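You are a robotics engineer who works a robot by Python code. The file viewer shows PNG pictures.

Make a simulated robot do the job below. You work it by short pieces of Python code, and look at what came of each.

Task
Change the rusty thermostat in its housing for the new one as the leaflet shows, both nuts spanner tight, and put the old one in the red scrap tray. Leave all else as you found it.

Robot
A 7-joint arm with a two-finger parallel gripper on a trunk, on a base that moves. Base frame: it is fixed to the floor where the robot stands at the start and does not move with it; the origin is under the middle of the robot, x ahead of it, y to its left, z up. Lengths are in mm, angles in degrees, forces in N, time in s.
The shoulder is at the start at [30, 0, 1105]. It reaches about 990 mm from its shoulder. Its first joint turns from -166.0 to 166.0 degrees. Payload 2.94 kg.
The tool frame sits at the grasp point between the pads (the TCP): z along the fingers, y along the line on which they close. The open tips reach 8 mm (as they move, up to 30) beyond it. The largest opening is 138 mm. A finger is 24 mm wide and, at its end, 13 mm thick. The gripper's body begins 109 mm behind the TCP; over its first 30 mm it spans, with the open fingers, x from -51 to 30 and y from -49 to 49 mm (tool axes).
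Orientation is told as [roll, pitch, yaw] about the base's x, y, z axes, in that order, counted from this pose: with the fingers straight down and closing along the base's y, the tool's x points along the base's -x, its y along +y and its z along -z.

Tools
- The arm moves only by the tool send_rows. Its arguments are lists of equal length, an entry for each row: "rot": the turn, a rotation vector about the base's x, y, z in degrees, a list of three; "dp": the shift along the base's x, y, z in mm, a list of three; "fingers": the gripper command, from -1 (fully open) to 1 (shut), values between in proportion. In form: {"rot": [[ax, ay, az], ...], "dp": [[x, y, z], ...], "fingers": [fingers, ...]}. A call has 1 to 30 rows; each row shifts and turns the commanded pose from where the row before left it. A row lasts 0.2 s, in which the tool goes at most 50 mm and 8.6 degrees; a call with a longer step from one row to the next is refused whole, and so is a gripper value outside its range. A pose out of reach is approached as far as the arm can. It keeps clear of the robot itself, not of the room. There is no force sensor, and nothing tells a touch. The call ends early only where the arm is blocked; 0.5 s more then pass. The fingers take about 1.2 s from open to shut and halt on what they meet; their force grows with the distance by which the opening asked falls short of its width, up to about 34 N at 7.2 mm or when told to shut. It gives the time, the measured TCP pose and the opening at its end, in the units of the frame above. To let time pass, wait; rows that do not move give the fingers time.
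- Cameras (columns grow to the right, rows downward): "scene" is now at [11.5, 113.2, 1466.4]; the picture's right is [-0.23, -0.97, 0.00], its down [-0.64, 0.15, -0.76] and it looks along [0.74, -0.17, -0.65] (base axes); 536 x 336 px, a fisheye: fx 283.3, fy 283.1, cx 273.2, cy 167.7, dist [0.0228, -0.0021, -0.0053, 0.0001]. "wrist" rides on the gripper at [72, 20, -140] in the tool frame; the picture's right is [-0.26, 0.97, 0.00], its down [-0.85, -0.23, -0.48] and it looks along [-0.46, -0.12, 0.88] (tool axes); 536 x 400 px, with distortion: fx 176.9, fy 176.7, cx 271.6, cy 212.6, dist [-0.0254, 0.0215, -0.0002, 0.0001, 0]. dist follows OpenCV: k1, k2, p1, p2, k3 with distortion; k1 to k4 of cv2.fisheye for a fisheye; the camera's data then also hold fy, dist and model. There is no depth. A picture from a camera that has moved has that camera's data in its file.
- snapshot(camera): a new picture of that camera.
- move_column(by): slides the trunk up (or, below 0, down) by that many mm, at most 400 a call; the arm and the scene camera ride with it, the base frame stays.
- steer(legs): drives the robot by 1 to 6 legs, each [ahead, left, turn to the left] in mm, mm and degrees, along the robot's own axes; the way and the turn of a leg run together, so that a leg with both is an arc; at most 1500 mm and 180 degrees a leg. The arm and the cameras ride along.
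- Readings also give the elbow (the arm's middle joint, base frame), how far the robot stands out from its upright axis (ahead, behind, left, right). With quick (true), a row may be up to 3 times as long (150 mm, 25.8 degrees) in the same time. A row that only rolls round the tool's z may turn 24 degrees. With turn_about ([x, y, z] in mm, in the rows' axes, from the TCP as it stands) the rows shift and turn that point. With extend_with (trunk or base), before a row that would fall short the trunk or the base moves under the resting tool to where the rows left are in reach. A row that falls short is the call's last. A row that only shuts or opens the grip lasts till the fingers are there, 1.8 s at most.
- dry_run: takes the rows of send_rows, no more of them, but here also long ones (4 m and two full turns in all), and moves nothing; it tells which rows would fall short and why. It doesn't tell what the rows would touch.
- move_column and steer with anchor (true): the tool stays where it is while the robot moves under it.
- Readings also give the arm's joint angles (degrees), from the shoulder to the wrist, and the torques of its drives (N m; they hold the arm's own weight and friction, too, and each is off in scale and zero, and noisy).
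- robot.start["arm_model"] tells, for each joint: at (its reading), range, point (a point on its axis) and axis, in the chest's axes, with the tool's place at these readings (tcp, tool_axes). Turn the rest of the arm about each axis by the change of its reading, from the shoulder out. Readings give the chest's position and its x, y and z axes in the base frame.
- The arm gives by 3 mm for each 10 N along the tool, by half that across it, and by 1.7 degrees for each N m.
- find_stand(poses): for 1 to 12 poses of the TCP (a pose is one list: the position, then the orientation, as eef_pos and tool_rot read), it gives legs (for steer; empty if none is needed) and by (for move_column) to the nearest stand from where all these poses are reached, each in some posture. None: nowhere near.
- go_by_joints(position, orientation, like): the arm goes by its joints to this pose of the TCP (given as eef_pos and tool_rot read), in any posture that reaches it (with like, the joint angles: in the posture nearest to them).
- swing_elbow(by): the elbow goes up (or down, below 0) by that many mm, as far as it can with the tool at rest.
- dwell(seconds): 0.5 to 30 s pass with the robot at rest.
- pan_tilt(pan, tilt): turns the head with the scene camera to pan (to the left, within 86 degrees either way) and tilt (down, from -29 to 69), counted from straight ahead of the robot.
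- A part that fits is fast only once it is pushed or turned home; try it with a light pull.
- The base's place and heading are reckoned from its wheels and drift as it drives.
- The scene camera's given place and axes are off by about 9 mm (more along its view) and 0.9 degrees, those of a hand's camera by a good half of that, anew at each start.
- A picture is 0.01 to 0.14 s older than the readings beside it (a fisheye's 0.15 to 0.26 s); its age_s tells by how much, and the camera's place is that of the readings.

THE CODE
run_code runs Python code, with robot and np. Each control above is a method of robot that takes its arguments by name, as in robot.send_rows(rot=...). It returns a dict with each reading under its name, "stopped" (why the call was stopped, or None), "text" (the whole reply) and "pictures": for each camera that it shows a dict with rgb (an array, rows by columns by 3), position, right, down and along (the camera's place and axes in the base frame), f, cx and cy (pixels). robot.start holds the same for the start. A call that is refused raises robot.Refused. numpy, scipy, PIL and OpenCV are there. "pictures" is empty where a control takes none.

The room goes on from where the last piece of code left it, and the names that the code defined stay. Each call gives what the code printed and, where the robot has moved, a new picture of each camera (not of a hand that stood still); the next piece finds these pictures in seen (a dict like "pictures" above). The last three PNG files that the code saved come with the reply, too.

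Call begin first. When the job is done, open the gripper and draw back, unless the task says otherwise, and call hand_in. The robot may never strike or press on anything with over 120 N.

Request:
begin()

```text
The code runs in /workdir/runs/start0.
t: 0.0
eef_pos: [381.3, -205.6, 998.8]
tool_rot: [0.0, 0.2, 0.0]
opening: 138.2
joint angles: [23.6, 11.5, -7.4, 115.1, 1.8, 53.5, -31.9]
joint torques: [0.08, -11.29, -0.81, -7.36, 0.0, -0.25, -0.04]
elbow: [123.8, -45.8, 1451.0]
trunk travel left (down, up): [-325.0, 129.0]
robot x, y, heading: [0.5, 0.2, -0.2]
stands out: [433.0, 283.0, 283.0, 298.0]
chest position: [0.8, 0.0, 1104.7]
chest axes: [[1.0, 0.0, 0.0], [0.0, 1.0, 0.0], [0.0, 0.0, 1.0]]
head pan, tilt: [-13.4, 40.9]
at 0 s; pictures: scene, wrist
```

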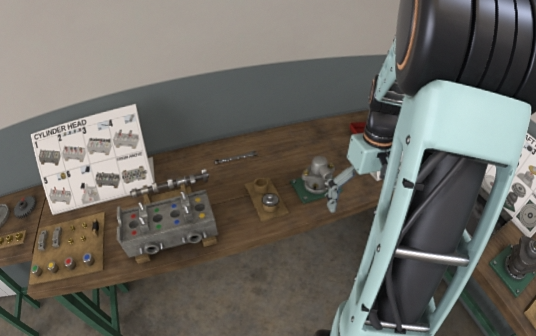

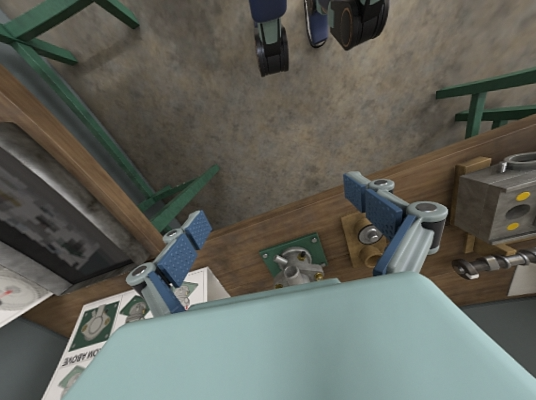

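```python
import numpy as np, cv2, os
from PIL import Image
def show(d):
    for k,v in d.items():
        if k=='pictures':
            for c,p in v.items(): print(c,{a:(b if a!='rgb' else b.shape) for a,b in p.items()})
        else: print(k,':',v)
show(robot.start)
print([m for m in dir(robot) if not m.startswith('_')])
print(os.listdir('.'))
for c in ['scene','wrist']:
    im=robot.start['pictures'][c]['rgb']
    Image.fromarray(im).resize((im.shape[1]*3,im.shape[0]*3),Image.LANCZOS).save(c+'_big.png')
```

```text
stopped : None
text : t: 0.0
eef_pos: [381.3, -205.6, 998.8]
tool_rot: [0.0, 0.2, 0.0]
opening: 138.2
joint angles: [23.6, 11.5, -7.4, 115.1, 1.8, 53.5, -31.9]
joint torques: [0.08, -11.29, -0.81, -7.36, 0.0, -0.25, -0.04]
elbow: [123.8, -45.8, 1451.0]
trunk travel left (down, up): [-325.0, 129.0]
robot x, y, heading: [0.5, 0.2, -0.2]
stands out: [433.0, 283.0, 283.0, 298.0]
chest position: [0.8, 0.0, 1104.7]
chest axes: [[1.0, 0.0, 0.0], [0.0, 1.0, 0.0], [0.0, 0.0, 1.0]]
head pan, tilt: [-13.4, 40.9]
t : 0.0
eef_pos : [381.3, -205.6, 998.8]
tool_rot : [0.0, 0.2, 0.0]
opening : 138.2
joint angles : [23.6, 11.5, -7.4, 115.1, 1.8, 53.5, -31.9]
joint torques : [0.08, -11.29, -0.81, -7.36, 0.0, -0.25, -0.04]
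elbow : [123.8, -45.8, 1451.0]
trunk travel left (down, up) : [-325.0, 129.0]
robot x, y, heading : [0.5, 0.2, -0.2]
stands out : [433.0, 283.0, 283.0, 298.0]
chest position : [0.8, 0.0, 1104.7]
chest axes : [[1.0, 0.0, 0.0], [0.0, 1.0, 0.0], [0.0, 0.0, 1.0]]
head pan, tilt : [-13.4, 40.9]
scene {'position': array([  11.5,  113.2, 1466.4]), 'right': array([-0.2312, -0.9729,  0.    ]), 'down': array([-0.6371,  0.1514, -0.7558]), 'along': array([ 0.7353, -0.1747, -0.6548]), 'f': 283.3, 'cx': 273.2, 'cy': 167.7, 'fy': 283.1, 'dist': array([ 0.0228, -0.0021, -0.0053,  0.0001]), 'model': 'fisheye', 'age_s': 0.193, 'rgb': (336, 536, 3)}
wrist {'position': array([ 308.4, -184.1, 1138.7]), 'right': array([0.2634, 0.9647, 0.0014]), 'down': array([ 0.8484, -0.2324,  0.4756]), 'along': array([ 0.4591, -0.1241, -0.8797]), 'f': 176.9, 'cx': 271.6, 'cy': 212.6, 'fy': 176.7, 'dist': array([-0.0254,  0.0215, -0.0002,  0.0001,  0.    ]), 'model': 'radial', 'age_s': 0.038, 'rgb': (400, 536, 3)}
arm_model : {'at': [23.56, 11.46, -7.44, 115.09, 1.83, 53.54, -31.94], 'range': [[-164.0, 164.0], [-84.0, 118.0], [-147.0, 147.0], [2.0, 147.0], [-164.0, 164.0], [-115.0, 115.0], [-172.0, 172.0]], 'point': [[30.0, 0.0, -140.0], [30.0, 0.0, 0.0], [49.7, -8.6, 105.8], [124.3, -46.0, 346.1], [218.5, -103.4, 307.0], [381.0, -204.8, 165.6], [381.0, -204.8, 95.6]], 'axis': [[0.0, 0.0, -1.0], [0.3998, 0.9166, 0.0], [0.1822, -0.0795, 0.98], [0.5128, 0.8581, -0.0257], [0.6825, -0.4257, -0.5941], [0.5292, 0.8485, -0.0001], [0.0, -0.0001, -1.0]], 'slides': [False, False, False, False, False, False, False], 'tcp': [381.0, -204.8, -106.4], 'tool_axes': [[-1.0, 0.0001, 0.0], [0.0001, 1.0, -0.0001], [0.0, -0.0001, -1.0]]}
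['Refused', 'start']
['now.json', '.link', '.new', '.mark', '.shown', 'printed.txt', 'pics']
at 0 s; pictures: scene_big.png, wrist_big.png
```

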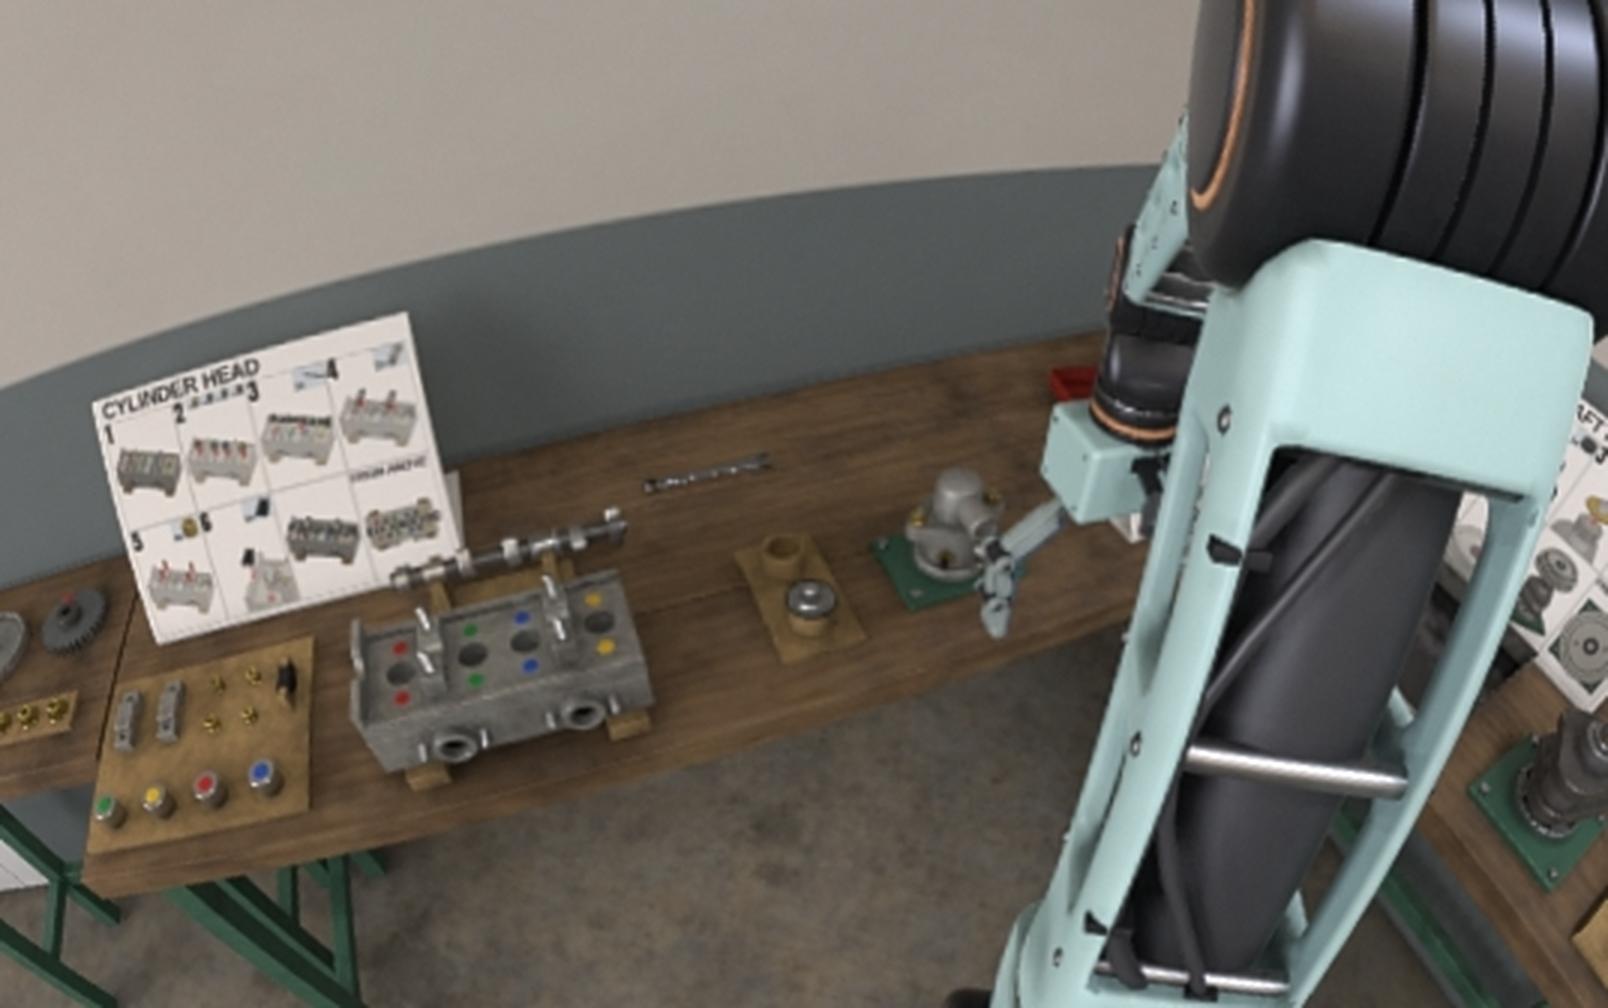

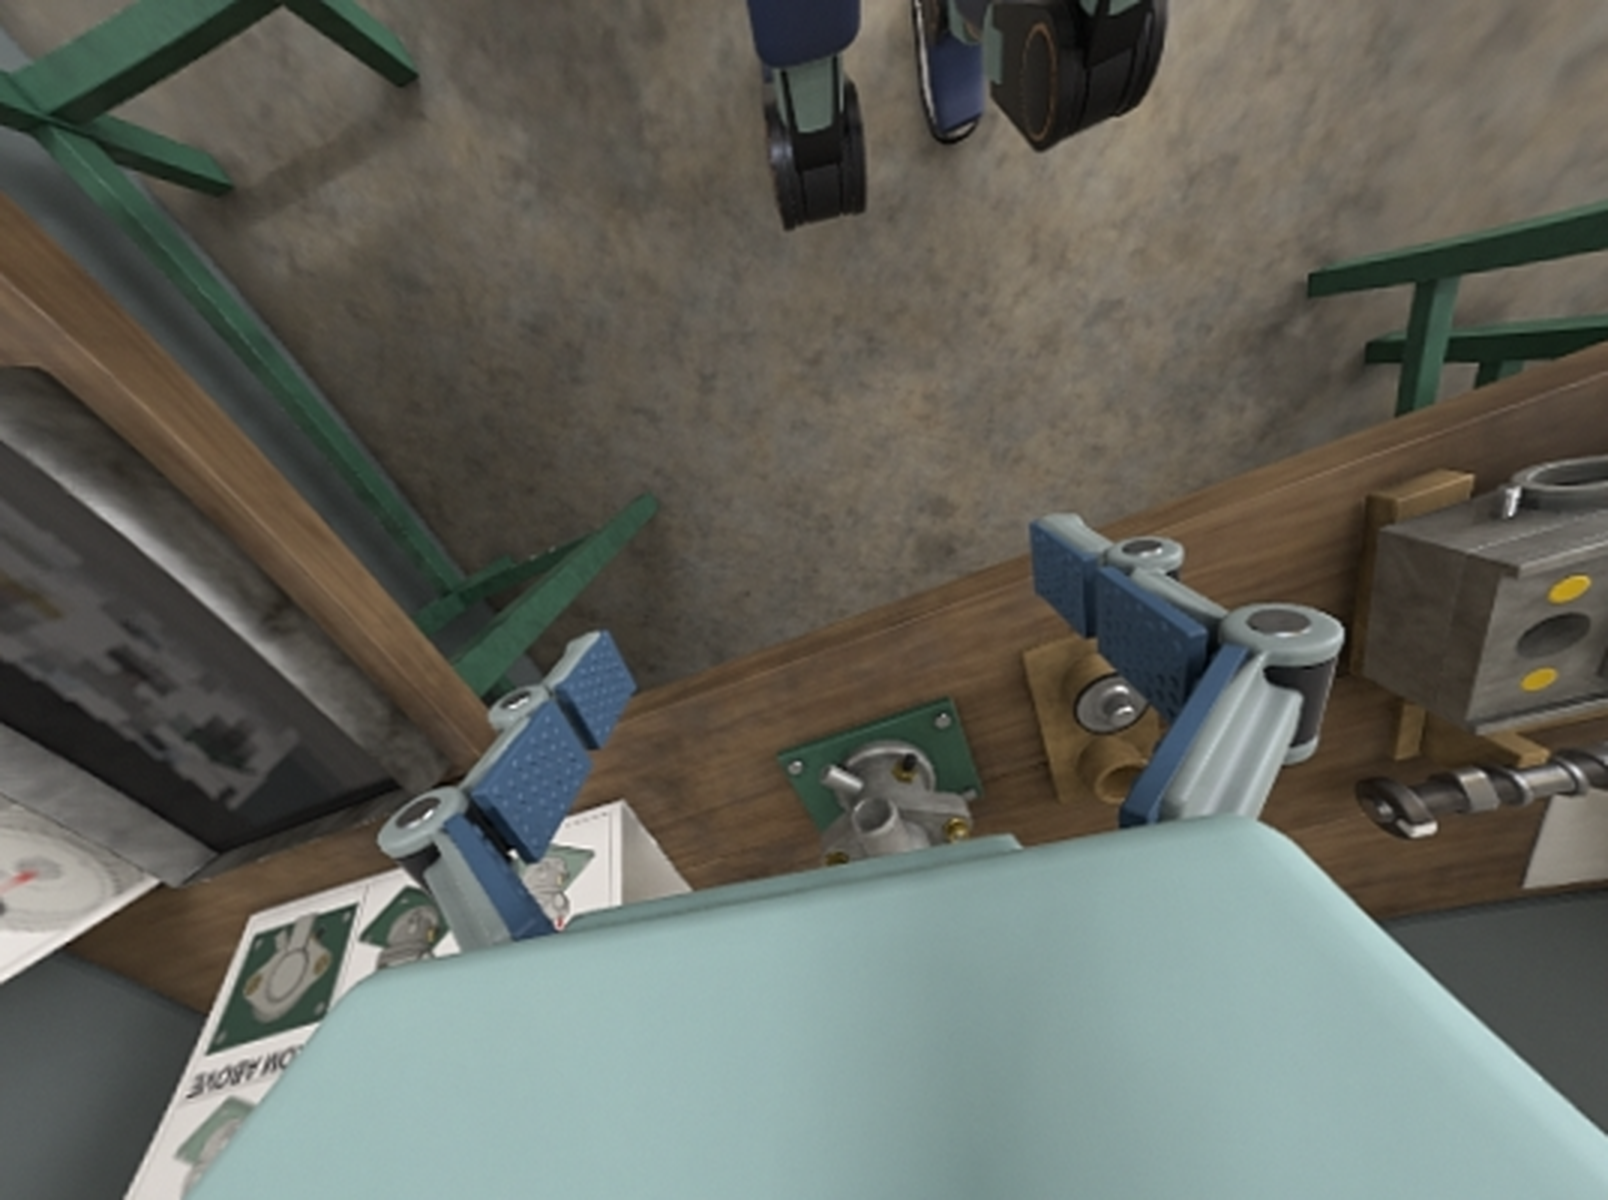

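```python
lib = r'''
import numpy as np, cv2, os, pickle, time
from PIL import Image, ImageDraw
from scipy.spatial.transform import Rotation as Rot
R0=np.diag([-1.,1,-1])
def rpy2R(r): return Rot.from_euler('xyz',r,degrees=True).as_matrix()@R0
def R2rpy(R): return Rot.from_matrix(R@R0.T).as_euler('xyz',degrees=True)
def Rv(v): return Rot.from_rotvec(np.radians(np.array(v,float))).as_matrix()
def Rz(a): return Rv([0,0,a])
def Kof(p): return np.array([[p['f'],0,p['cx']],[0,p.get('fy',p['f']),p['cy']],[0,0,1.]])
def Rc(p):
    M=np.array([p['right'],p['down'],p['along']],float).T
    u,s,vt=np.linalg.svd(M); return u@vt
def ray(p,uv):
    uv=np.array(uv,float).reshape(-1,1,2)
    if p.get('model')=='fisheye': n=cv2.fisheye.undistortPoints(uv,Kof(p),np.array(p['dist'],float))
    else: n=cv2.undistortPointsIter(uv,Kof(p),np.array(p['dist'],float),None,None,(3,50,1e-9))
    n=n.reshape(-1,2); d=np.c_[n,np.ones(len(n))]@Rc(p).T
    d/=np.linalg.norm(d,axis=1)[:,None]
    return d[0] if len(d)==1 else d
def proj(p,X):
    X=np.array(X,float).reshape(-1,3); c=(X-p['position'])@Rc(p)
    if p.get('model')=='fisheye': u,_=cv2.fisheye.projectPoints(c.reshape(-1,1,3),np.zeros(3),np.zeros(3),Kof(p),np.array(p['dist'],float))
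    else: u,_=cv2.projectPoints(c,np.zeros(3),np.zeros(3),Kof(p),np.array(p['dist'],float))
    u=u.reshape(-1,2)
    return u[0] if len(u)==1 else u
def onz(p,uv,z):
    d=ray(p,uv); o=np.array(p['position'],float)
    if d.ndim==1: return o+d*(z-o[2])/d[2]
    return o+d*((z-o[2])/d[:,2])[:,None]
def tri(obs):
    A=np.zeros((3,3));b=np.zeros(3)
    for p,uv in obs:
        d=ray(p,uv);M=np.eye(3)-np.outer(d,d);A+=M;b+=M@np.array(p['position'])
    X=np.linalg.solve(A,b)
    return X,[np.round(proj(p,X)-np.array(uv),1).tolist() for p,uv in obs]
def crop(p,box,s=6,name='crop.png',grid=10,marks=None,rot=False):
    im=p['rgb'] if isinstance(p,dict) else p
    x0,y0,x1,y1=[int(v) for v in box]
    I=Image.fromarray(im).crop((x0,y0,x1,y1)).resize(((x1-x0)*s,(y1-y0)*s),Image.BICUBIC)
    D=ImageDraw.Draw(I)
    if grid:
        for x in range((x0//grid+1)*grid,x1,grid):
            X=(x-x0+.5)*s;D.line([(X,0),(X,8)],fill=(255,255,0));D.text((X+2,8),str(x),fill=(255,255,0))
        for y in range((y0//grid+1)*grid,y1,grid):
            Y=(y-y0+.5)*s;D.line([(0,Y),(8,Y)],fill=(255,255,0));D.text((10,Y-5),str(y),fill=(255,255,0))
    if marks is not None:
        for m in marks:
            X=(m[0]-x0+.5)*s;Y=(m[1]-y0+.5)*s
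            D.ellipse([X-1.5,Y-1.5,X+1.5,Y+1.5],fill=(255,0,255))
    if rot: I=I.rotate(180)
    if name: I.save(name)
    return I
def big(p,name,s=3,rot=False):
    im=p['rgb']; I=Image.fromarray(im).resize((im.shape[1]*s,im.shape[0]*s),Image.BICUBIC)
    if rot: I=I.rotate(180)
    I.save(name)
'''
open('lib.py','w').write(lib); exec(lib)
S0=robot.start['pictures']['scene'];W0=robot.start['pictures']['wrist']
print('new thermo',tri([(S0,(811/3,597/3)),(W0,(1120/3,708/3))]))
print('plate screw FL',tri([(S0,(917/3,594/3)),(W0,(943/3,720/3))]))
print('yellow dot',tri([(S0,(606/3,647/3)),(W0,(1570/3,589/3))]))
print('board corner',tri([(S0,(865/3,638/3)),(W0,(1024/3,652/3))]))
```

```text
new thermo (array([606.11139909, -19.02723263, 805.76495813]), [[0.1, 0.4], [0.2, 0.6]])
plate screw FL (array([ 626.33984977, -148.48015558,  753.34460745]), [[0.3, 1.0], [0.5, 1.3]])
yellow dot (array([539.00435184, 193.08446996, 857.31869418]), [[0.1, 0.6], [0.6, 0.9]])
board corner (array([571.68934019, -72.06739535, 758.3255955 ]), [[0.6, 1.4], [0.9, 1.8]])
at 0 s; pictures: none, as the robot has not moved
```

```python
lib2 = r'''
ST={'last':None,'g':-1.0}
LOG=[]
def upd(r):
    ST['last']=r
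    return r
def pose():
    r=ST['last']; return np.array(r['eef_pos'],float), rpy2R(r['tool_rot'])
def brief(r=None):
    r=r or ST['last']
    print('t',r['t'],'pos',r['eef_pos'],'rot',r['tool_rot'],'open',r['opening'],'q',r['joint angles'],'tq',r['joint torques'],'chest',r['chest position'][2],'STOP:' if r['stopped'] else '',r['stopped'] or '')
def gcmd(w): return float(np.clip(1-2*w/138.2,-1,1))
def rows(dp,rot,fing,**kw):
    n=len(dp); r=None
    for i in range(0,n,30):
        r=robot.send_rows(dp=[list(map(float,v)) for v in dp[i:i+30]],rot=[list(map(float,v)) for v in rot[i:i+30]],fingers=[float(f) for f in fing[i:i+30]],**kw)
        upd(r); ST['g']=float(fing[min(i+30,n)-1])
        if r['stopped']:
            print('STOPPED',r['stopped']); ST['cp'],ST['cR']=pose(); return r
    return r
def goto(p=None,R=None,g=None,v=40,w=7.5,hold=0,**kw):
    p0,Rr=ST['cp'],ST['cR']
    p=p0 if p is None else np.array(p,float)
    if R is None: R=Rr
    elif np.array(R).shape==(3,): R=rpy2R(R)
    rv=np.degrees(Rot.from_matrix(R@Rr.T).as_rotvec()); d=p-p0
    n=int(max(1,np.ceil(np.linalg.norm(d)/v),np.ceil(np.linalg.norm(rv)/w)))
    g=ST['g'] if g is None else g
    ST['cp'],ST['cR']=p.copy(),R.copy()
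    return rows([d/n]*n+[np.zeros(3)]*hold,[rv/n]*n+[np.zeros(3)]*hold,[g]*(n+hold),**kw)
def rel(d,**kw): return goto(ST['cp']+np.array(d,float),**kw)
def grip(g,n=1): return rows([[0,0,0]]*n,[[0,0,0]]*n,[g]*n)
def dry(p,R):
    if np.array(R).shape==(3,): R=rpy2R(R)
    rv=np.degrees(Rot.from_matrix(R@ST['cR'].T).as_rotvec()); d=np.array(p)-ST['cp']
    r=robot.dry_run(dp=[list(map(float,d))],rot=[list(map(float,rv))],fingers=[ST['g']]); print(r['text']); return r
PICS={}
def snap(name=None,cam='wrist'):
    r=robot.snapshot(camera=cam); p=r['pictures'][cam]
    l=r if 'eef_pos' in r else ST['last']
    p['tp']=np.array(l['eef_pos'],float);p['tR']=rpy2R(l['tool_rot']);p['open']=l['opening']
    if name: PICS[name]=p
    return p
'''
open('lib2.py','w').write(lib2); exec(lib2)
upd(robot.start); ST['cp'],ST['cR']=pose()
print(onz(W0,[(250/3,915/3),(622/3,802/3),(690/3,890/3)],748))
print(onz(W0,[(640/3,700/3),(1100/3,545/3),(1600/3,370/3)],748))
print(onz(S0,[(650/3,487/3),(770/3,460/3),(1060/3,390/3),(1140/3,542/3),(800/3,400/3)],750))
```

```text
[[ 691.63680008 -964.43084235  748.        ]
 [ 643.03826423 -476.88816334  748.        ]
 [ 789.17596541 -461.66272796  748.        ]]
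[[ 532.13328433 -406.96747378  748.        ]
 [ 491.91819465   -6.24047044  748.        ]
 [ 457.56865204  291.58060003  748.        ]]
[[ 900.14380826  134.43366853  750.        ]
 [ 919.4654967   -32.7006556   750.        ]
 [ 993.60189965 -510.06709034  750.        ]
 [ 647.44928451 -458.59279059  750.        ]
 [1053.53054265 -104.07900553  750.        ]]
at 0 s; pictures: none, as the robot has not moved
```

```python
dry([470,-430,1080],[0,-40,-20])
goto([381,-206,1080]); goto([470,-430,1080],[0,-40,-20]); brief()
p=snap('leaf0'); big(p,'a.png',3,rot=True)
```

```text
every row is in reach
t 3.0 pos [469.4, -429.5, 1079.8] rot [0.1, -39.8, -20.0] open 138.2 q [46.7, 18.1, -8.0, 102.5, 46.1, 33.3, -67.1] tq [0.3, -15.04, -0.92, -8.54, 0.69, -0.79, -0.06] chest 1104.7
at 3 s; pictures: scene, wrist, a.png
```

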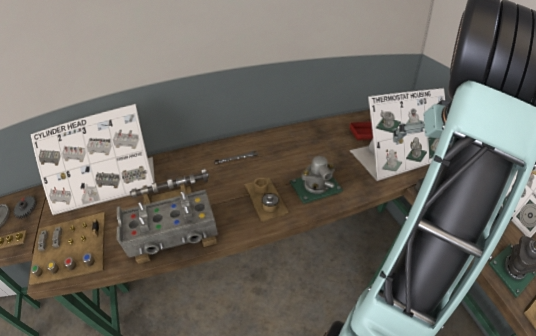

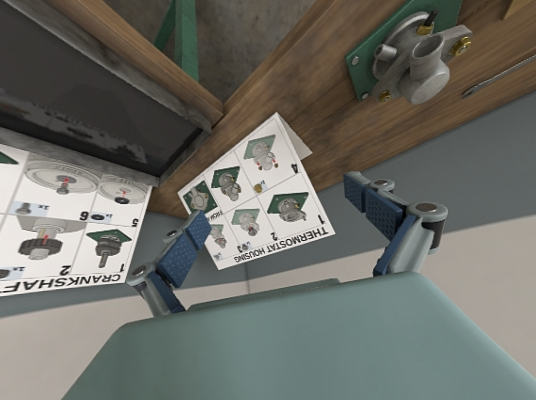

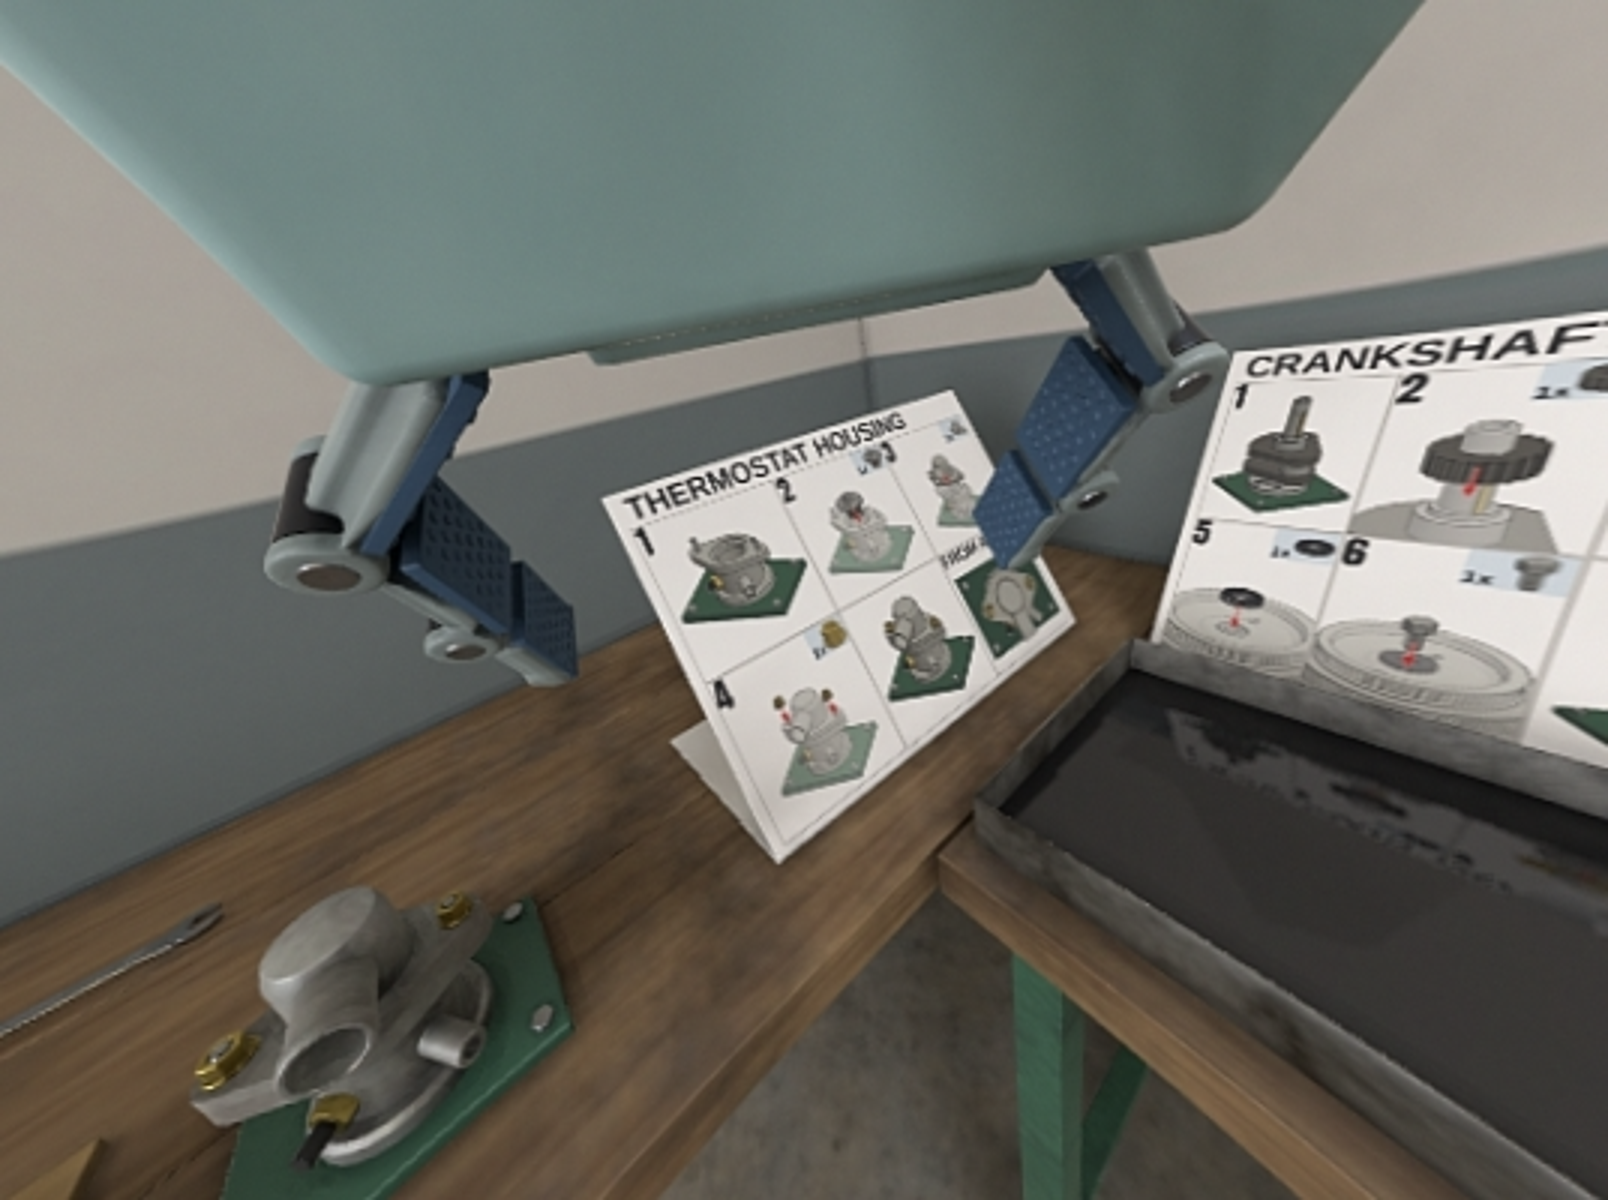

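```python
S1=snap('s1','scene'); L0=PICS['leaf0']
def unrot(u,v,s=3): return (535-(u/s-0.5+0.5/s), 399-(v/s-0.5+0.5/s))
crop(S1,(340,80,460,200),8,'a.png')
print('TL',tri([(S1,(368.5,96)),(L0,unrot(602,497))]))
print('BL',tri([(S1,(377,181)),(L0,unrot(780,862)),(W0,(622/3,802/3))]))
print('BR',tri([(L0,unrot(1075,622)),(W0,(250/3,915/3))]))
print('crank TL',onz(L0,unrot(1150,640),790))
```

```text
TL (array([ 807.43704486, -433.72685843, 1037.37182833]), [[1.4, -1.9], [0.9, -3.3]])
BL (array([ 638.87559552, -455.9882234 ,  755.19198041]), [[3.9, 0.3], [0.6, 1.0], [5.1, -0.5]])
BR (array([ 634.32649901, -847.3922029 ,  806.67974942]), [[-0.0, -0.0], [0.0, 0.1]])
crank TL [ 576.35983876 -887.24926434  790.        ]
at 3 s; pictures: a.png
```

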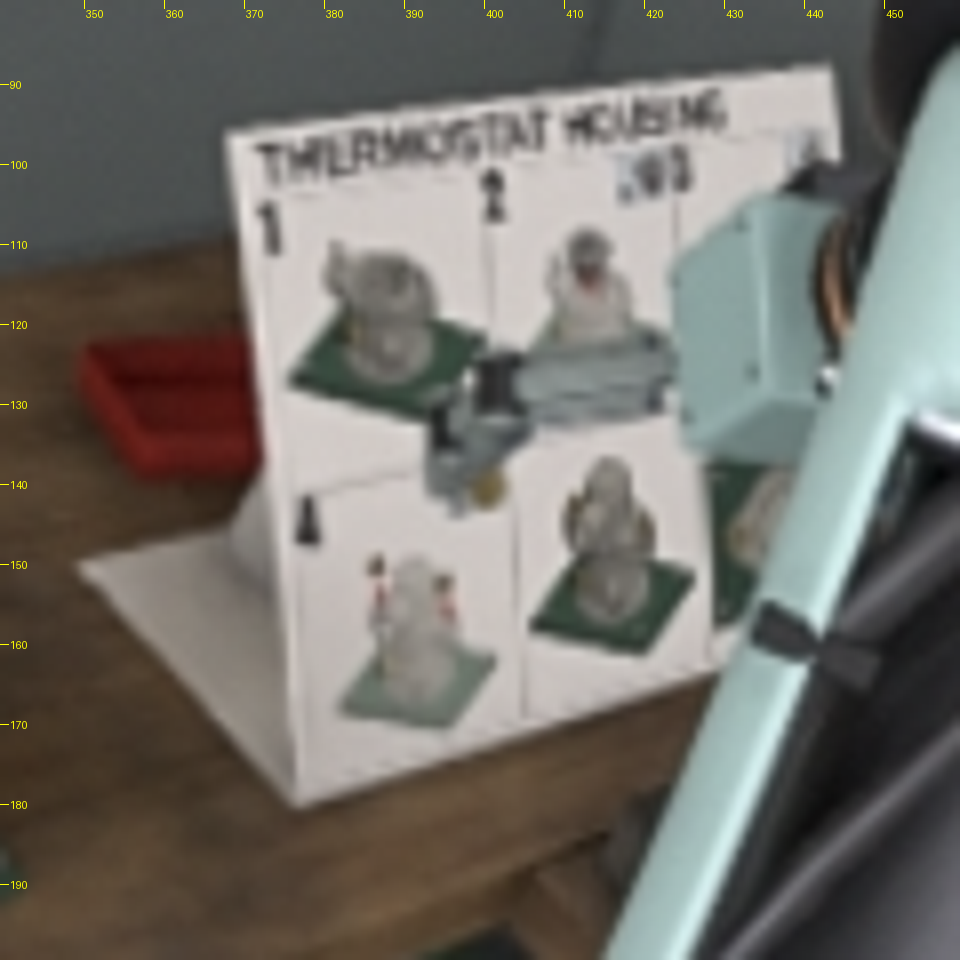

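```python
r=dry([640,-620,1010],[0,-42,-15])
if 'every row' in r['text']:
    goto([640,-620,1010],[0,-42,-15],v=30); brief()
    p=snap('leaf1'); big(p,'a.png',3,rot=True)
```

```text
would fall short: row 1 (row 1: the arm is stretched; short by 15.0 mm and 0.0 degrees; no clear posture reaches the last pose from here; it does with the base 0.0 mm ahead and -100.0 to the left; it does with the tool turned by [-8.0, -29.0, 0.0] degrees about the base axes; with extend_with the robot looks for a place from which the rows are in reach)
at 3 s; pictures: scene, wrist
```

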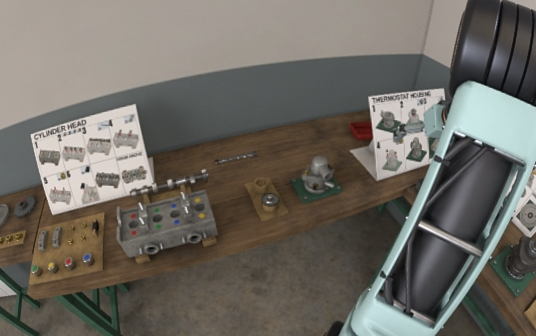

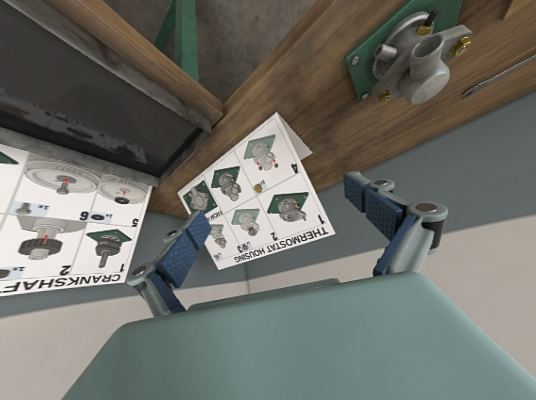

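```python
for n,uv in dict(footR=(655,505),footR_back=(490,700),footL=(1310,290),footL2=(1368,355),footRR=(415,75),footRR2=(230,190),wheelR=(800,225),wheelL=(1040,150)).items():
    print(n,onz(W0,np.array(uv)/3,0).round(),onz(W0,np.array(uv)/3,40).round())
print('right bench edge',onz(W0,np.array([(0,200),(240,480),(490,745)])/3,750).round())
print('right bench corner',tri([(W0,(490/3,745/3)),(L0,unrot(942,855))]))
print('nutL',tri([(W0,(957/3,827/3)),(L0,unrot(218,1058))]))
print('nutR',tri([(W0,(838/3,860/3)),(L0,unrot(452,907))]))
print('spanner end',tri([(S0,(770/3,460/3)),(L0,unrot(220,910))]))
print(onz(S1,[(350,123),(356,139),(370,138),(370,122)],785).round())
```

```text
footR [ 498. -591.    0.] [ 491. -577.   40.]
footR_back [  857. -1215.     0.] [  838. -1179.    40.]
footL [452. 701.   0.] [447. 670.  40.]
footL2 [593. 822.   0.] [583. 787.  40.]
footRR [-206. -677.    0.] [-188. -660.   40.]
footRR2 [ -159. -1051.     0.] [ -143. -1021.    40.]
wheelR [ 114. -156.    0.] [ 121. -157.   40.]
wheelL [126. 249.   0.] [132. 233.  40.]
right bench edge [[ 132. -596.  750.]
 [ 279. -602.  750.]
 [ 541. -564.  750.]]
right bench corner (array([ 542.35270266, -552.2946754 ,  765.66751091]), [[0.9, 3.1], [-3.0, -3.6]])
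nutL (array([ 636.74096938, -163.40153393,  865.63580815]), [[0.7, 2.1], [-0.8, -3.4]])
nutR (array([ 650.51601282, -257.47828182,  862.73962589]), [[0.4, 1.7], [-0.8, -2.0]])
spanner end (array([921.47772891, -33.22895254, 753.82847357]), [[0.0, -1.0], [0.0, -1.8]])
[[1004. -491.  785.]
 [ 878. -459.  785.]
 [ 872. -527.  785.]
 [ 995. -596.  785.]]
at 3 s; pictures: none, as the robot has not moved
```

```python
goto([420,-200,1080],[0,0,0]); goto([400,-200,1060],[0,35,0]); brief()
p=snap('self'); big(p,'a.png',2,rot=True)
```

```text
t 6.2 pos [400.1, -199.0, 1060.5] rot [-0.2, 34.8, -0.2] open 138.2 q [14.7, 33.4, -9.1, 79.7, -8.6, 99.4, -22.6] tq [-0.28, -17.47, -1.59, -6.76, -0.45, 0.48, 0.03] chest 1104.7
at 6 s; pictures: scene, wrist, a.png
```

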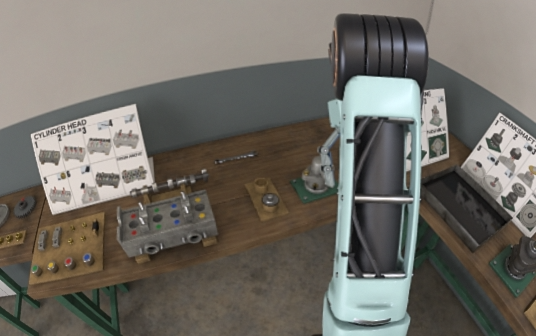

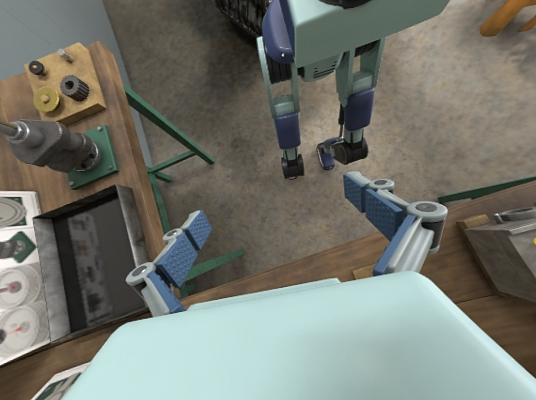

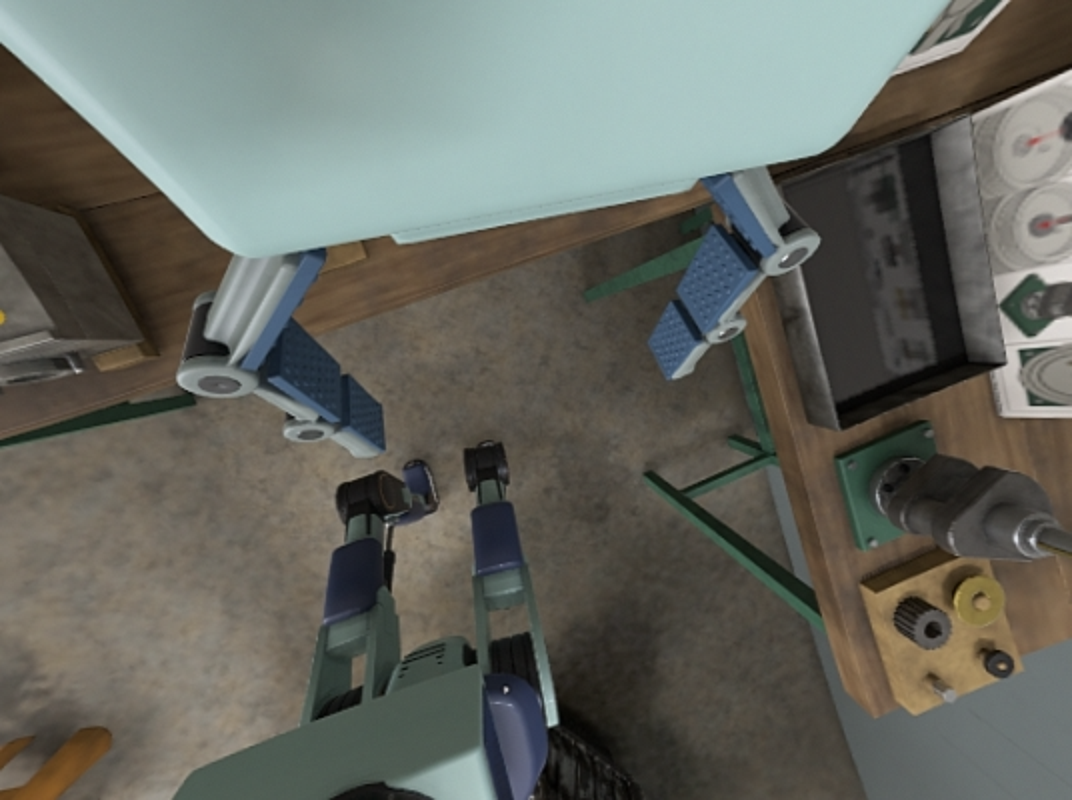

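```python
goto([400,-200,1080],[0,0,0])
r=upd(robot.steer(legs=[[200,-90,0]])); print(r['text']); ST['cp'],ST['cR']=pose()
```

```text
t: 9.5
eef_pos: [598.0, -287.1, 1079.0]
tool_rot: [0.1, -0.3, 0.2]
opening: 138.2
joint angles: [20.3, 8.1, -9.0, 105.0, 1.5, 66.8, -29.9]
joint torques: [0.06, -11.31, -0.77, -8.39, 0.03, -0.21, 0.0]
elbow: [305.4, -121.6, 1457.1]
trunk travel left (down, up): [-325.0, 129.0]
robot x, y, heading: [195.5, -88.2, -0.1]
stands out: [451.0, 283.0, 283.0, 293.0]
chest position: [198.7, -86.8, 1105.4]
chest axes: [[1.0, -0.0002, -0.0001], [0.0002, 1.0, 0.0001], [0.0001, -0.0001, 1.0]]
head pan, tilt: [-13.4, 40.9]
at 9 s; pictures: scene, wrist
```

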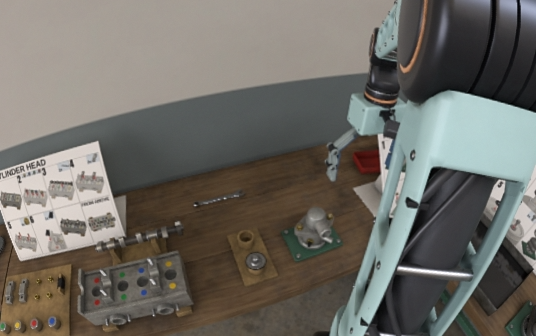

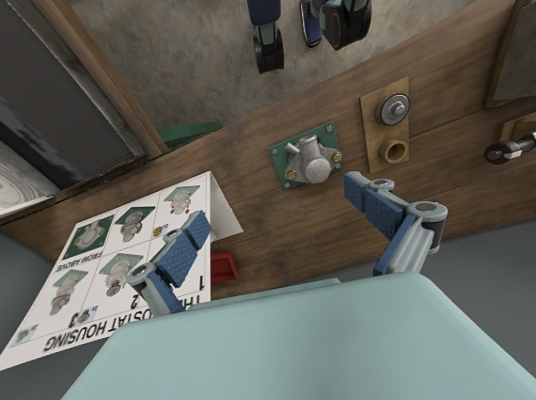

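```python
goto([580,-400,1080],[0,-40,-10])
r=dry([655,-640,1000],[0,-42,-10])
if 'every row' in r['text']:
    goto([655,-640,1000],[0,-42,-10],v=30); brief()
    p=snap('leaf1'); big(p,'a.png',3,rot=True)
```

```text
every row is in reach
t 13.4 pos [654.5, -640.9, 1000.0] rot [0.0, -41.7, -9.9] open 138.2 q [50.6, 42.5, -21.8, 80.7, 66.7, 52.4, -94.7] tq [-0.72, -20.15, -2.17, -8.44, 1.1, -0.13, -0.03] chest 1105.4
at 13 s; pictures: scene, wrist, a.png
```

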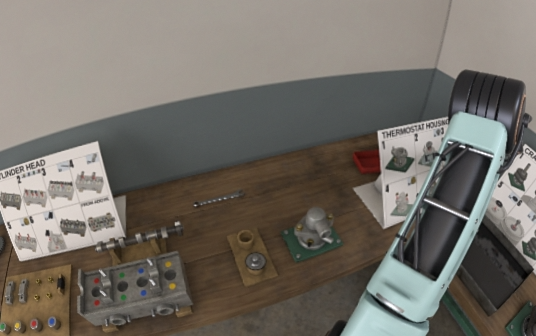

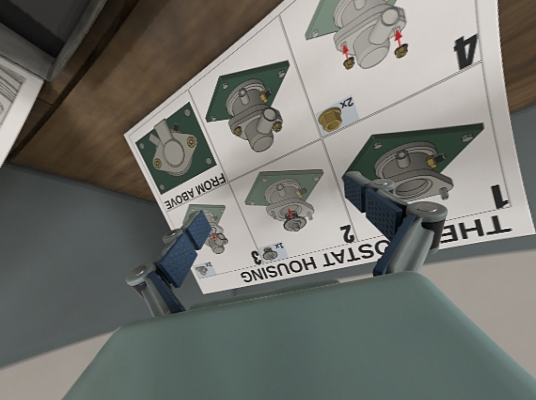

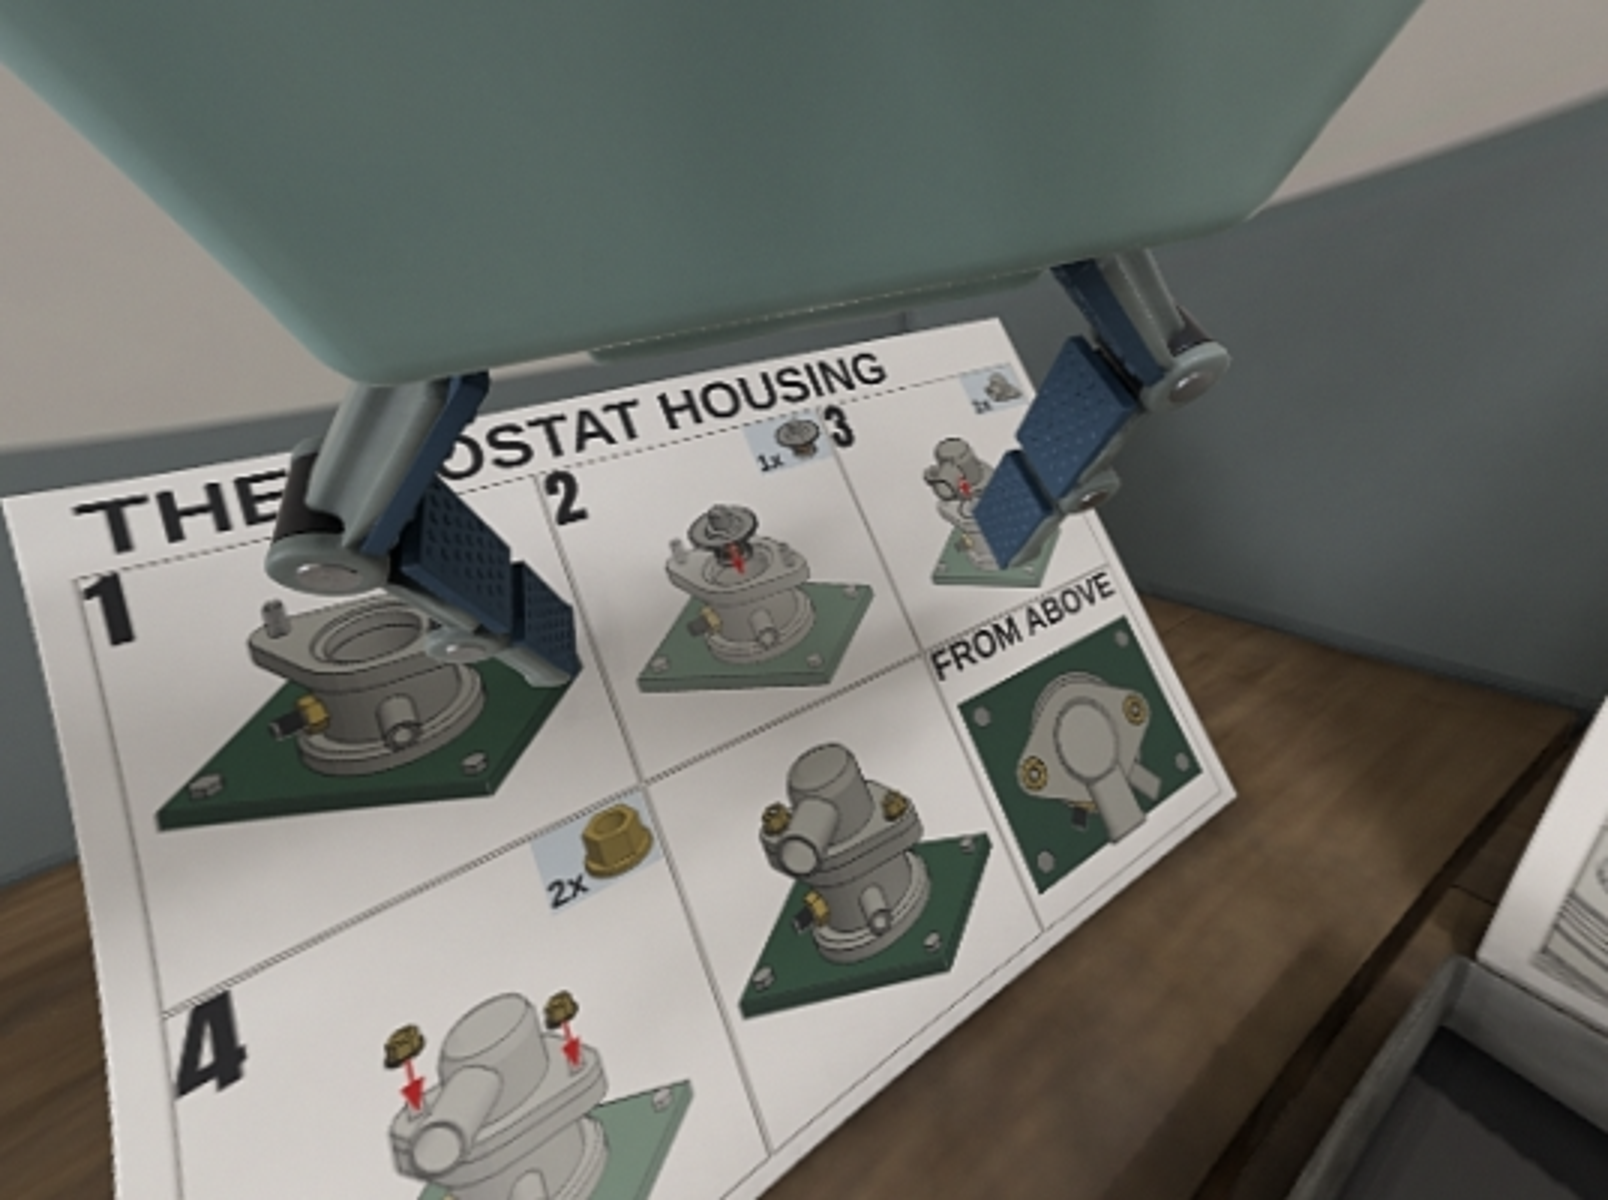

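```python
L1=PICS['leaf1']
crop(L1,(240,160,340,275),9,'a.png',grid=0,rot=True)
S2=snap('s2','scene')
print('TL',tri([(L1,unrot(3,498)),(L0,unrot(602,497))]))
print('TR',tri([(L1,unrot(998,318)),(L0,unrot(951,391))]))
print('BR',tri([(L1,unrot(1237,797)),(L0,unrot(1075,622))]))
print('p2',tri([(L1,unrot(738,560)),(L0,unrot(857,517))]))
print(L1['position'])
```

```text
TL (array([ 753.90447203, -429.63293501, 1056.28155459]), [[-0.1, -0.6], [0.0, 0.2]])
TR (array([ 779.08457454, -830.90506043, 1057.50074452]), [[0.2, -0.1], [-0.1, 0.1]])
BR (array([ 646.26295613, -865.14392411,  793.91191047]), [[-0.7, -0.0], [0.3, -0.1]])
p2 (array([ 723.92915187, -639.56924207,  979.45309287]), [[-0.2, -0.9], [0.1, 0.4]])
[ 513.1 -595.5 1056.4]
at 13 s; pictures: a.png
```

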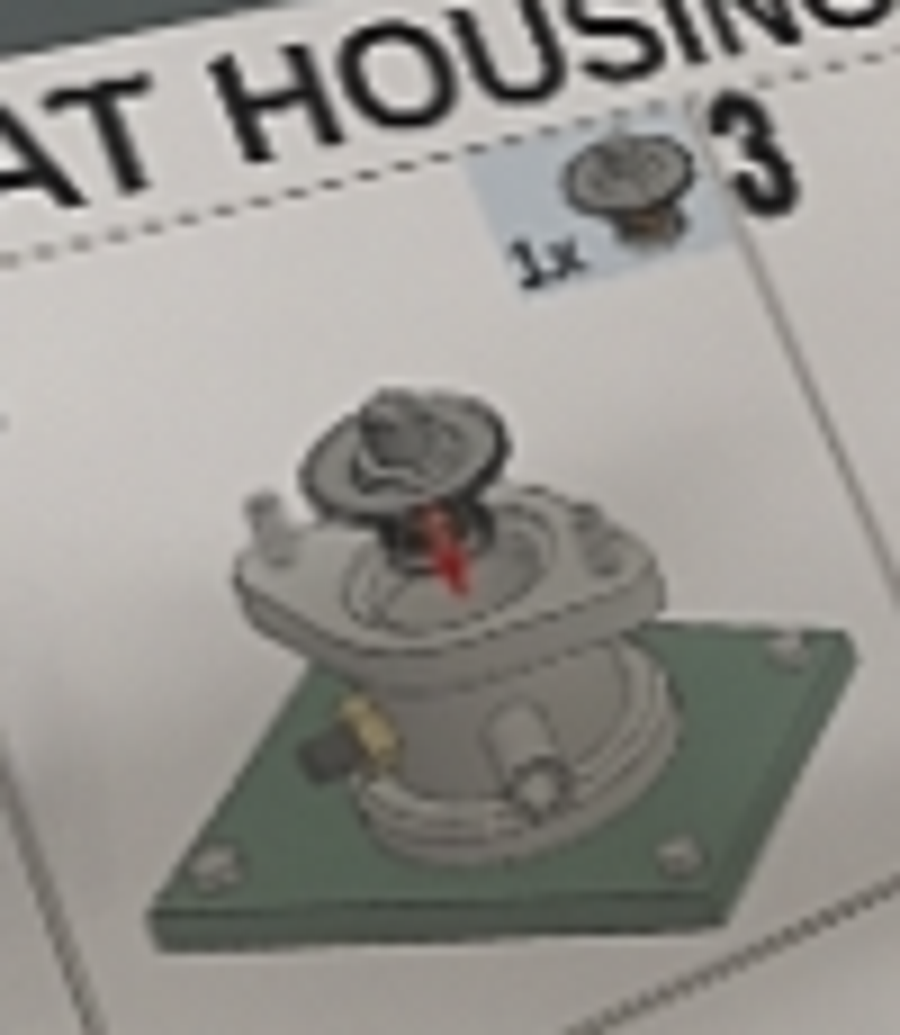

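```python
goto([580,-600,1060],[0,-42,-10],v=30); goto([580,-300,1060],[0,-20,0]); goto([660,-210,980],[0,0,0]); brief()
p=snap('h0'); big(p,'a.png',3,rot=True)
print(ST['cp'],R2rpy(ST['cR']))
```

```text
t 17.8 pos [658.6, -210.0, 980.0] rot [-0.4, 0.3, 0.0] open 138.2 q [5.9, 19.2, -11.4, 108.0, 4.0, 53.4, -19.0] tq [0.53, -13.7, -0.91, -7.1, 0.13, -0.35, -0.06] chest 1105.6  
[ 660. -210.  980.] [0. 0. 0.]
at 18 s; pictures: scene, wrist, a.png
```

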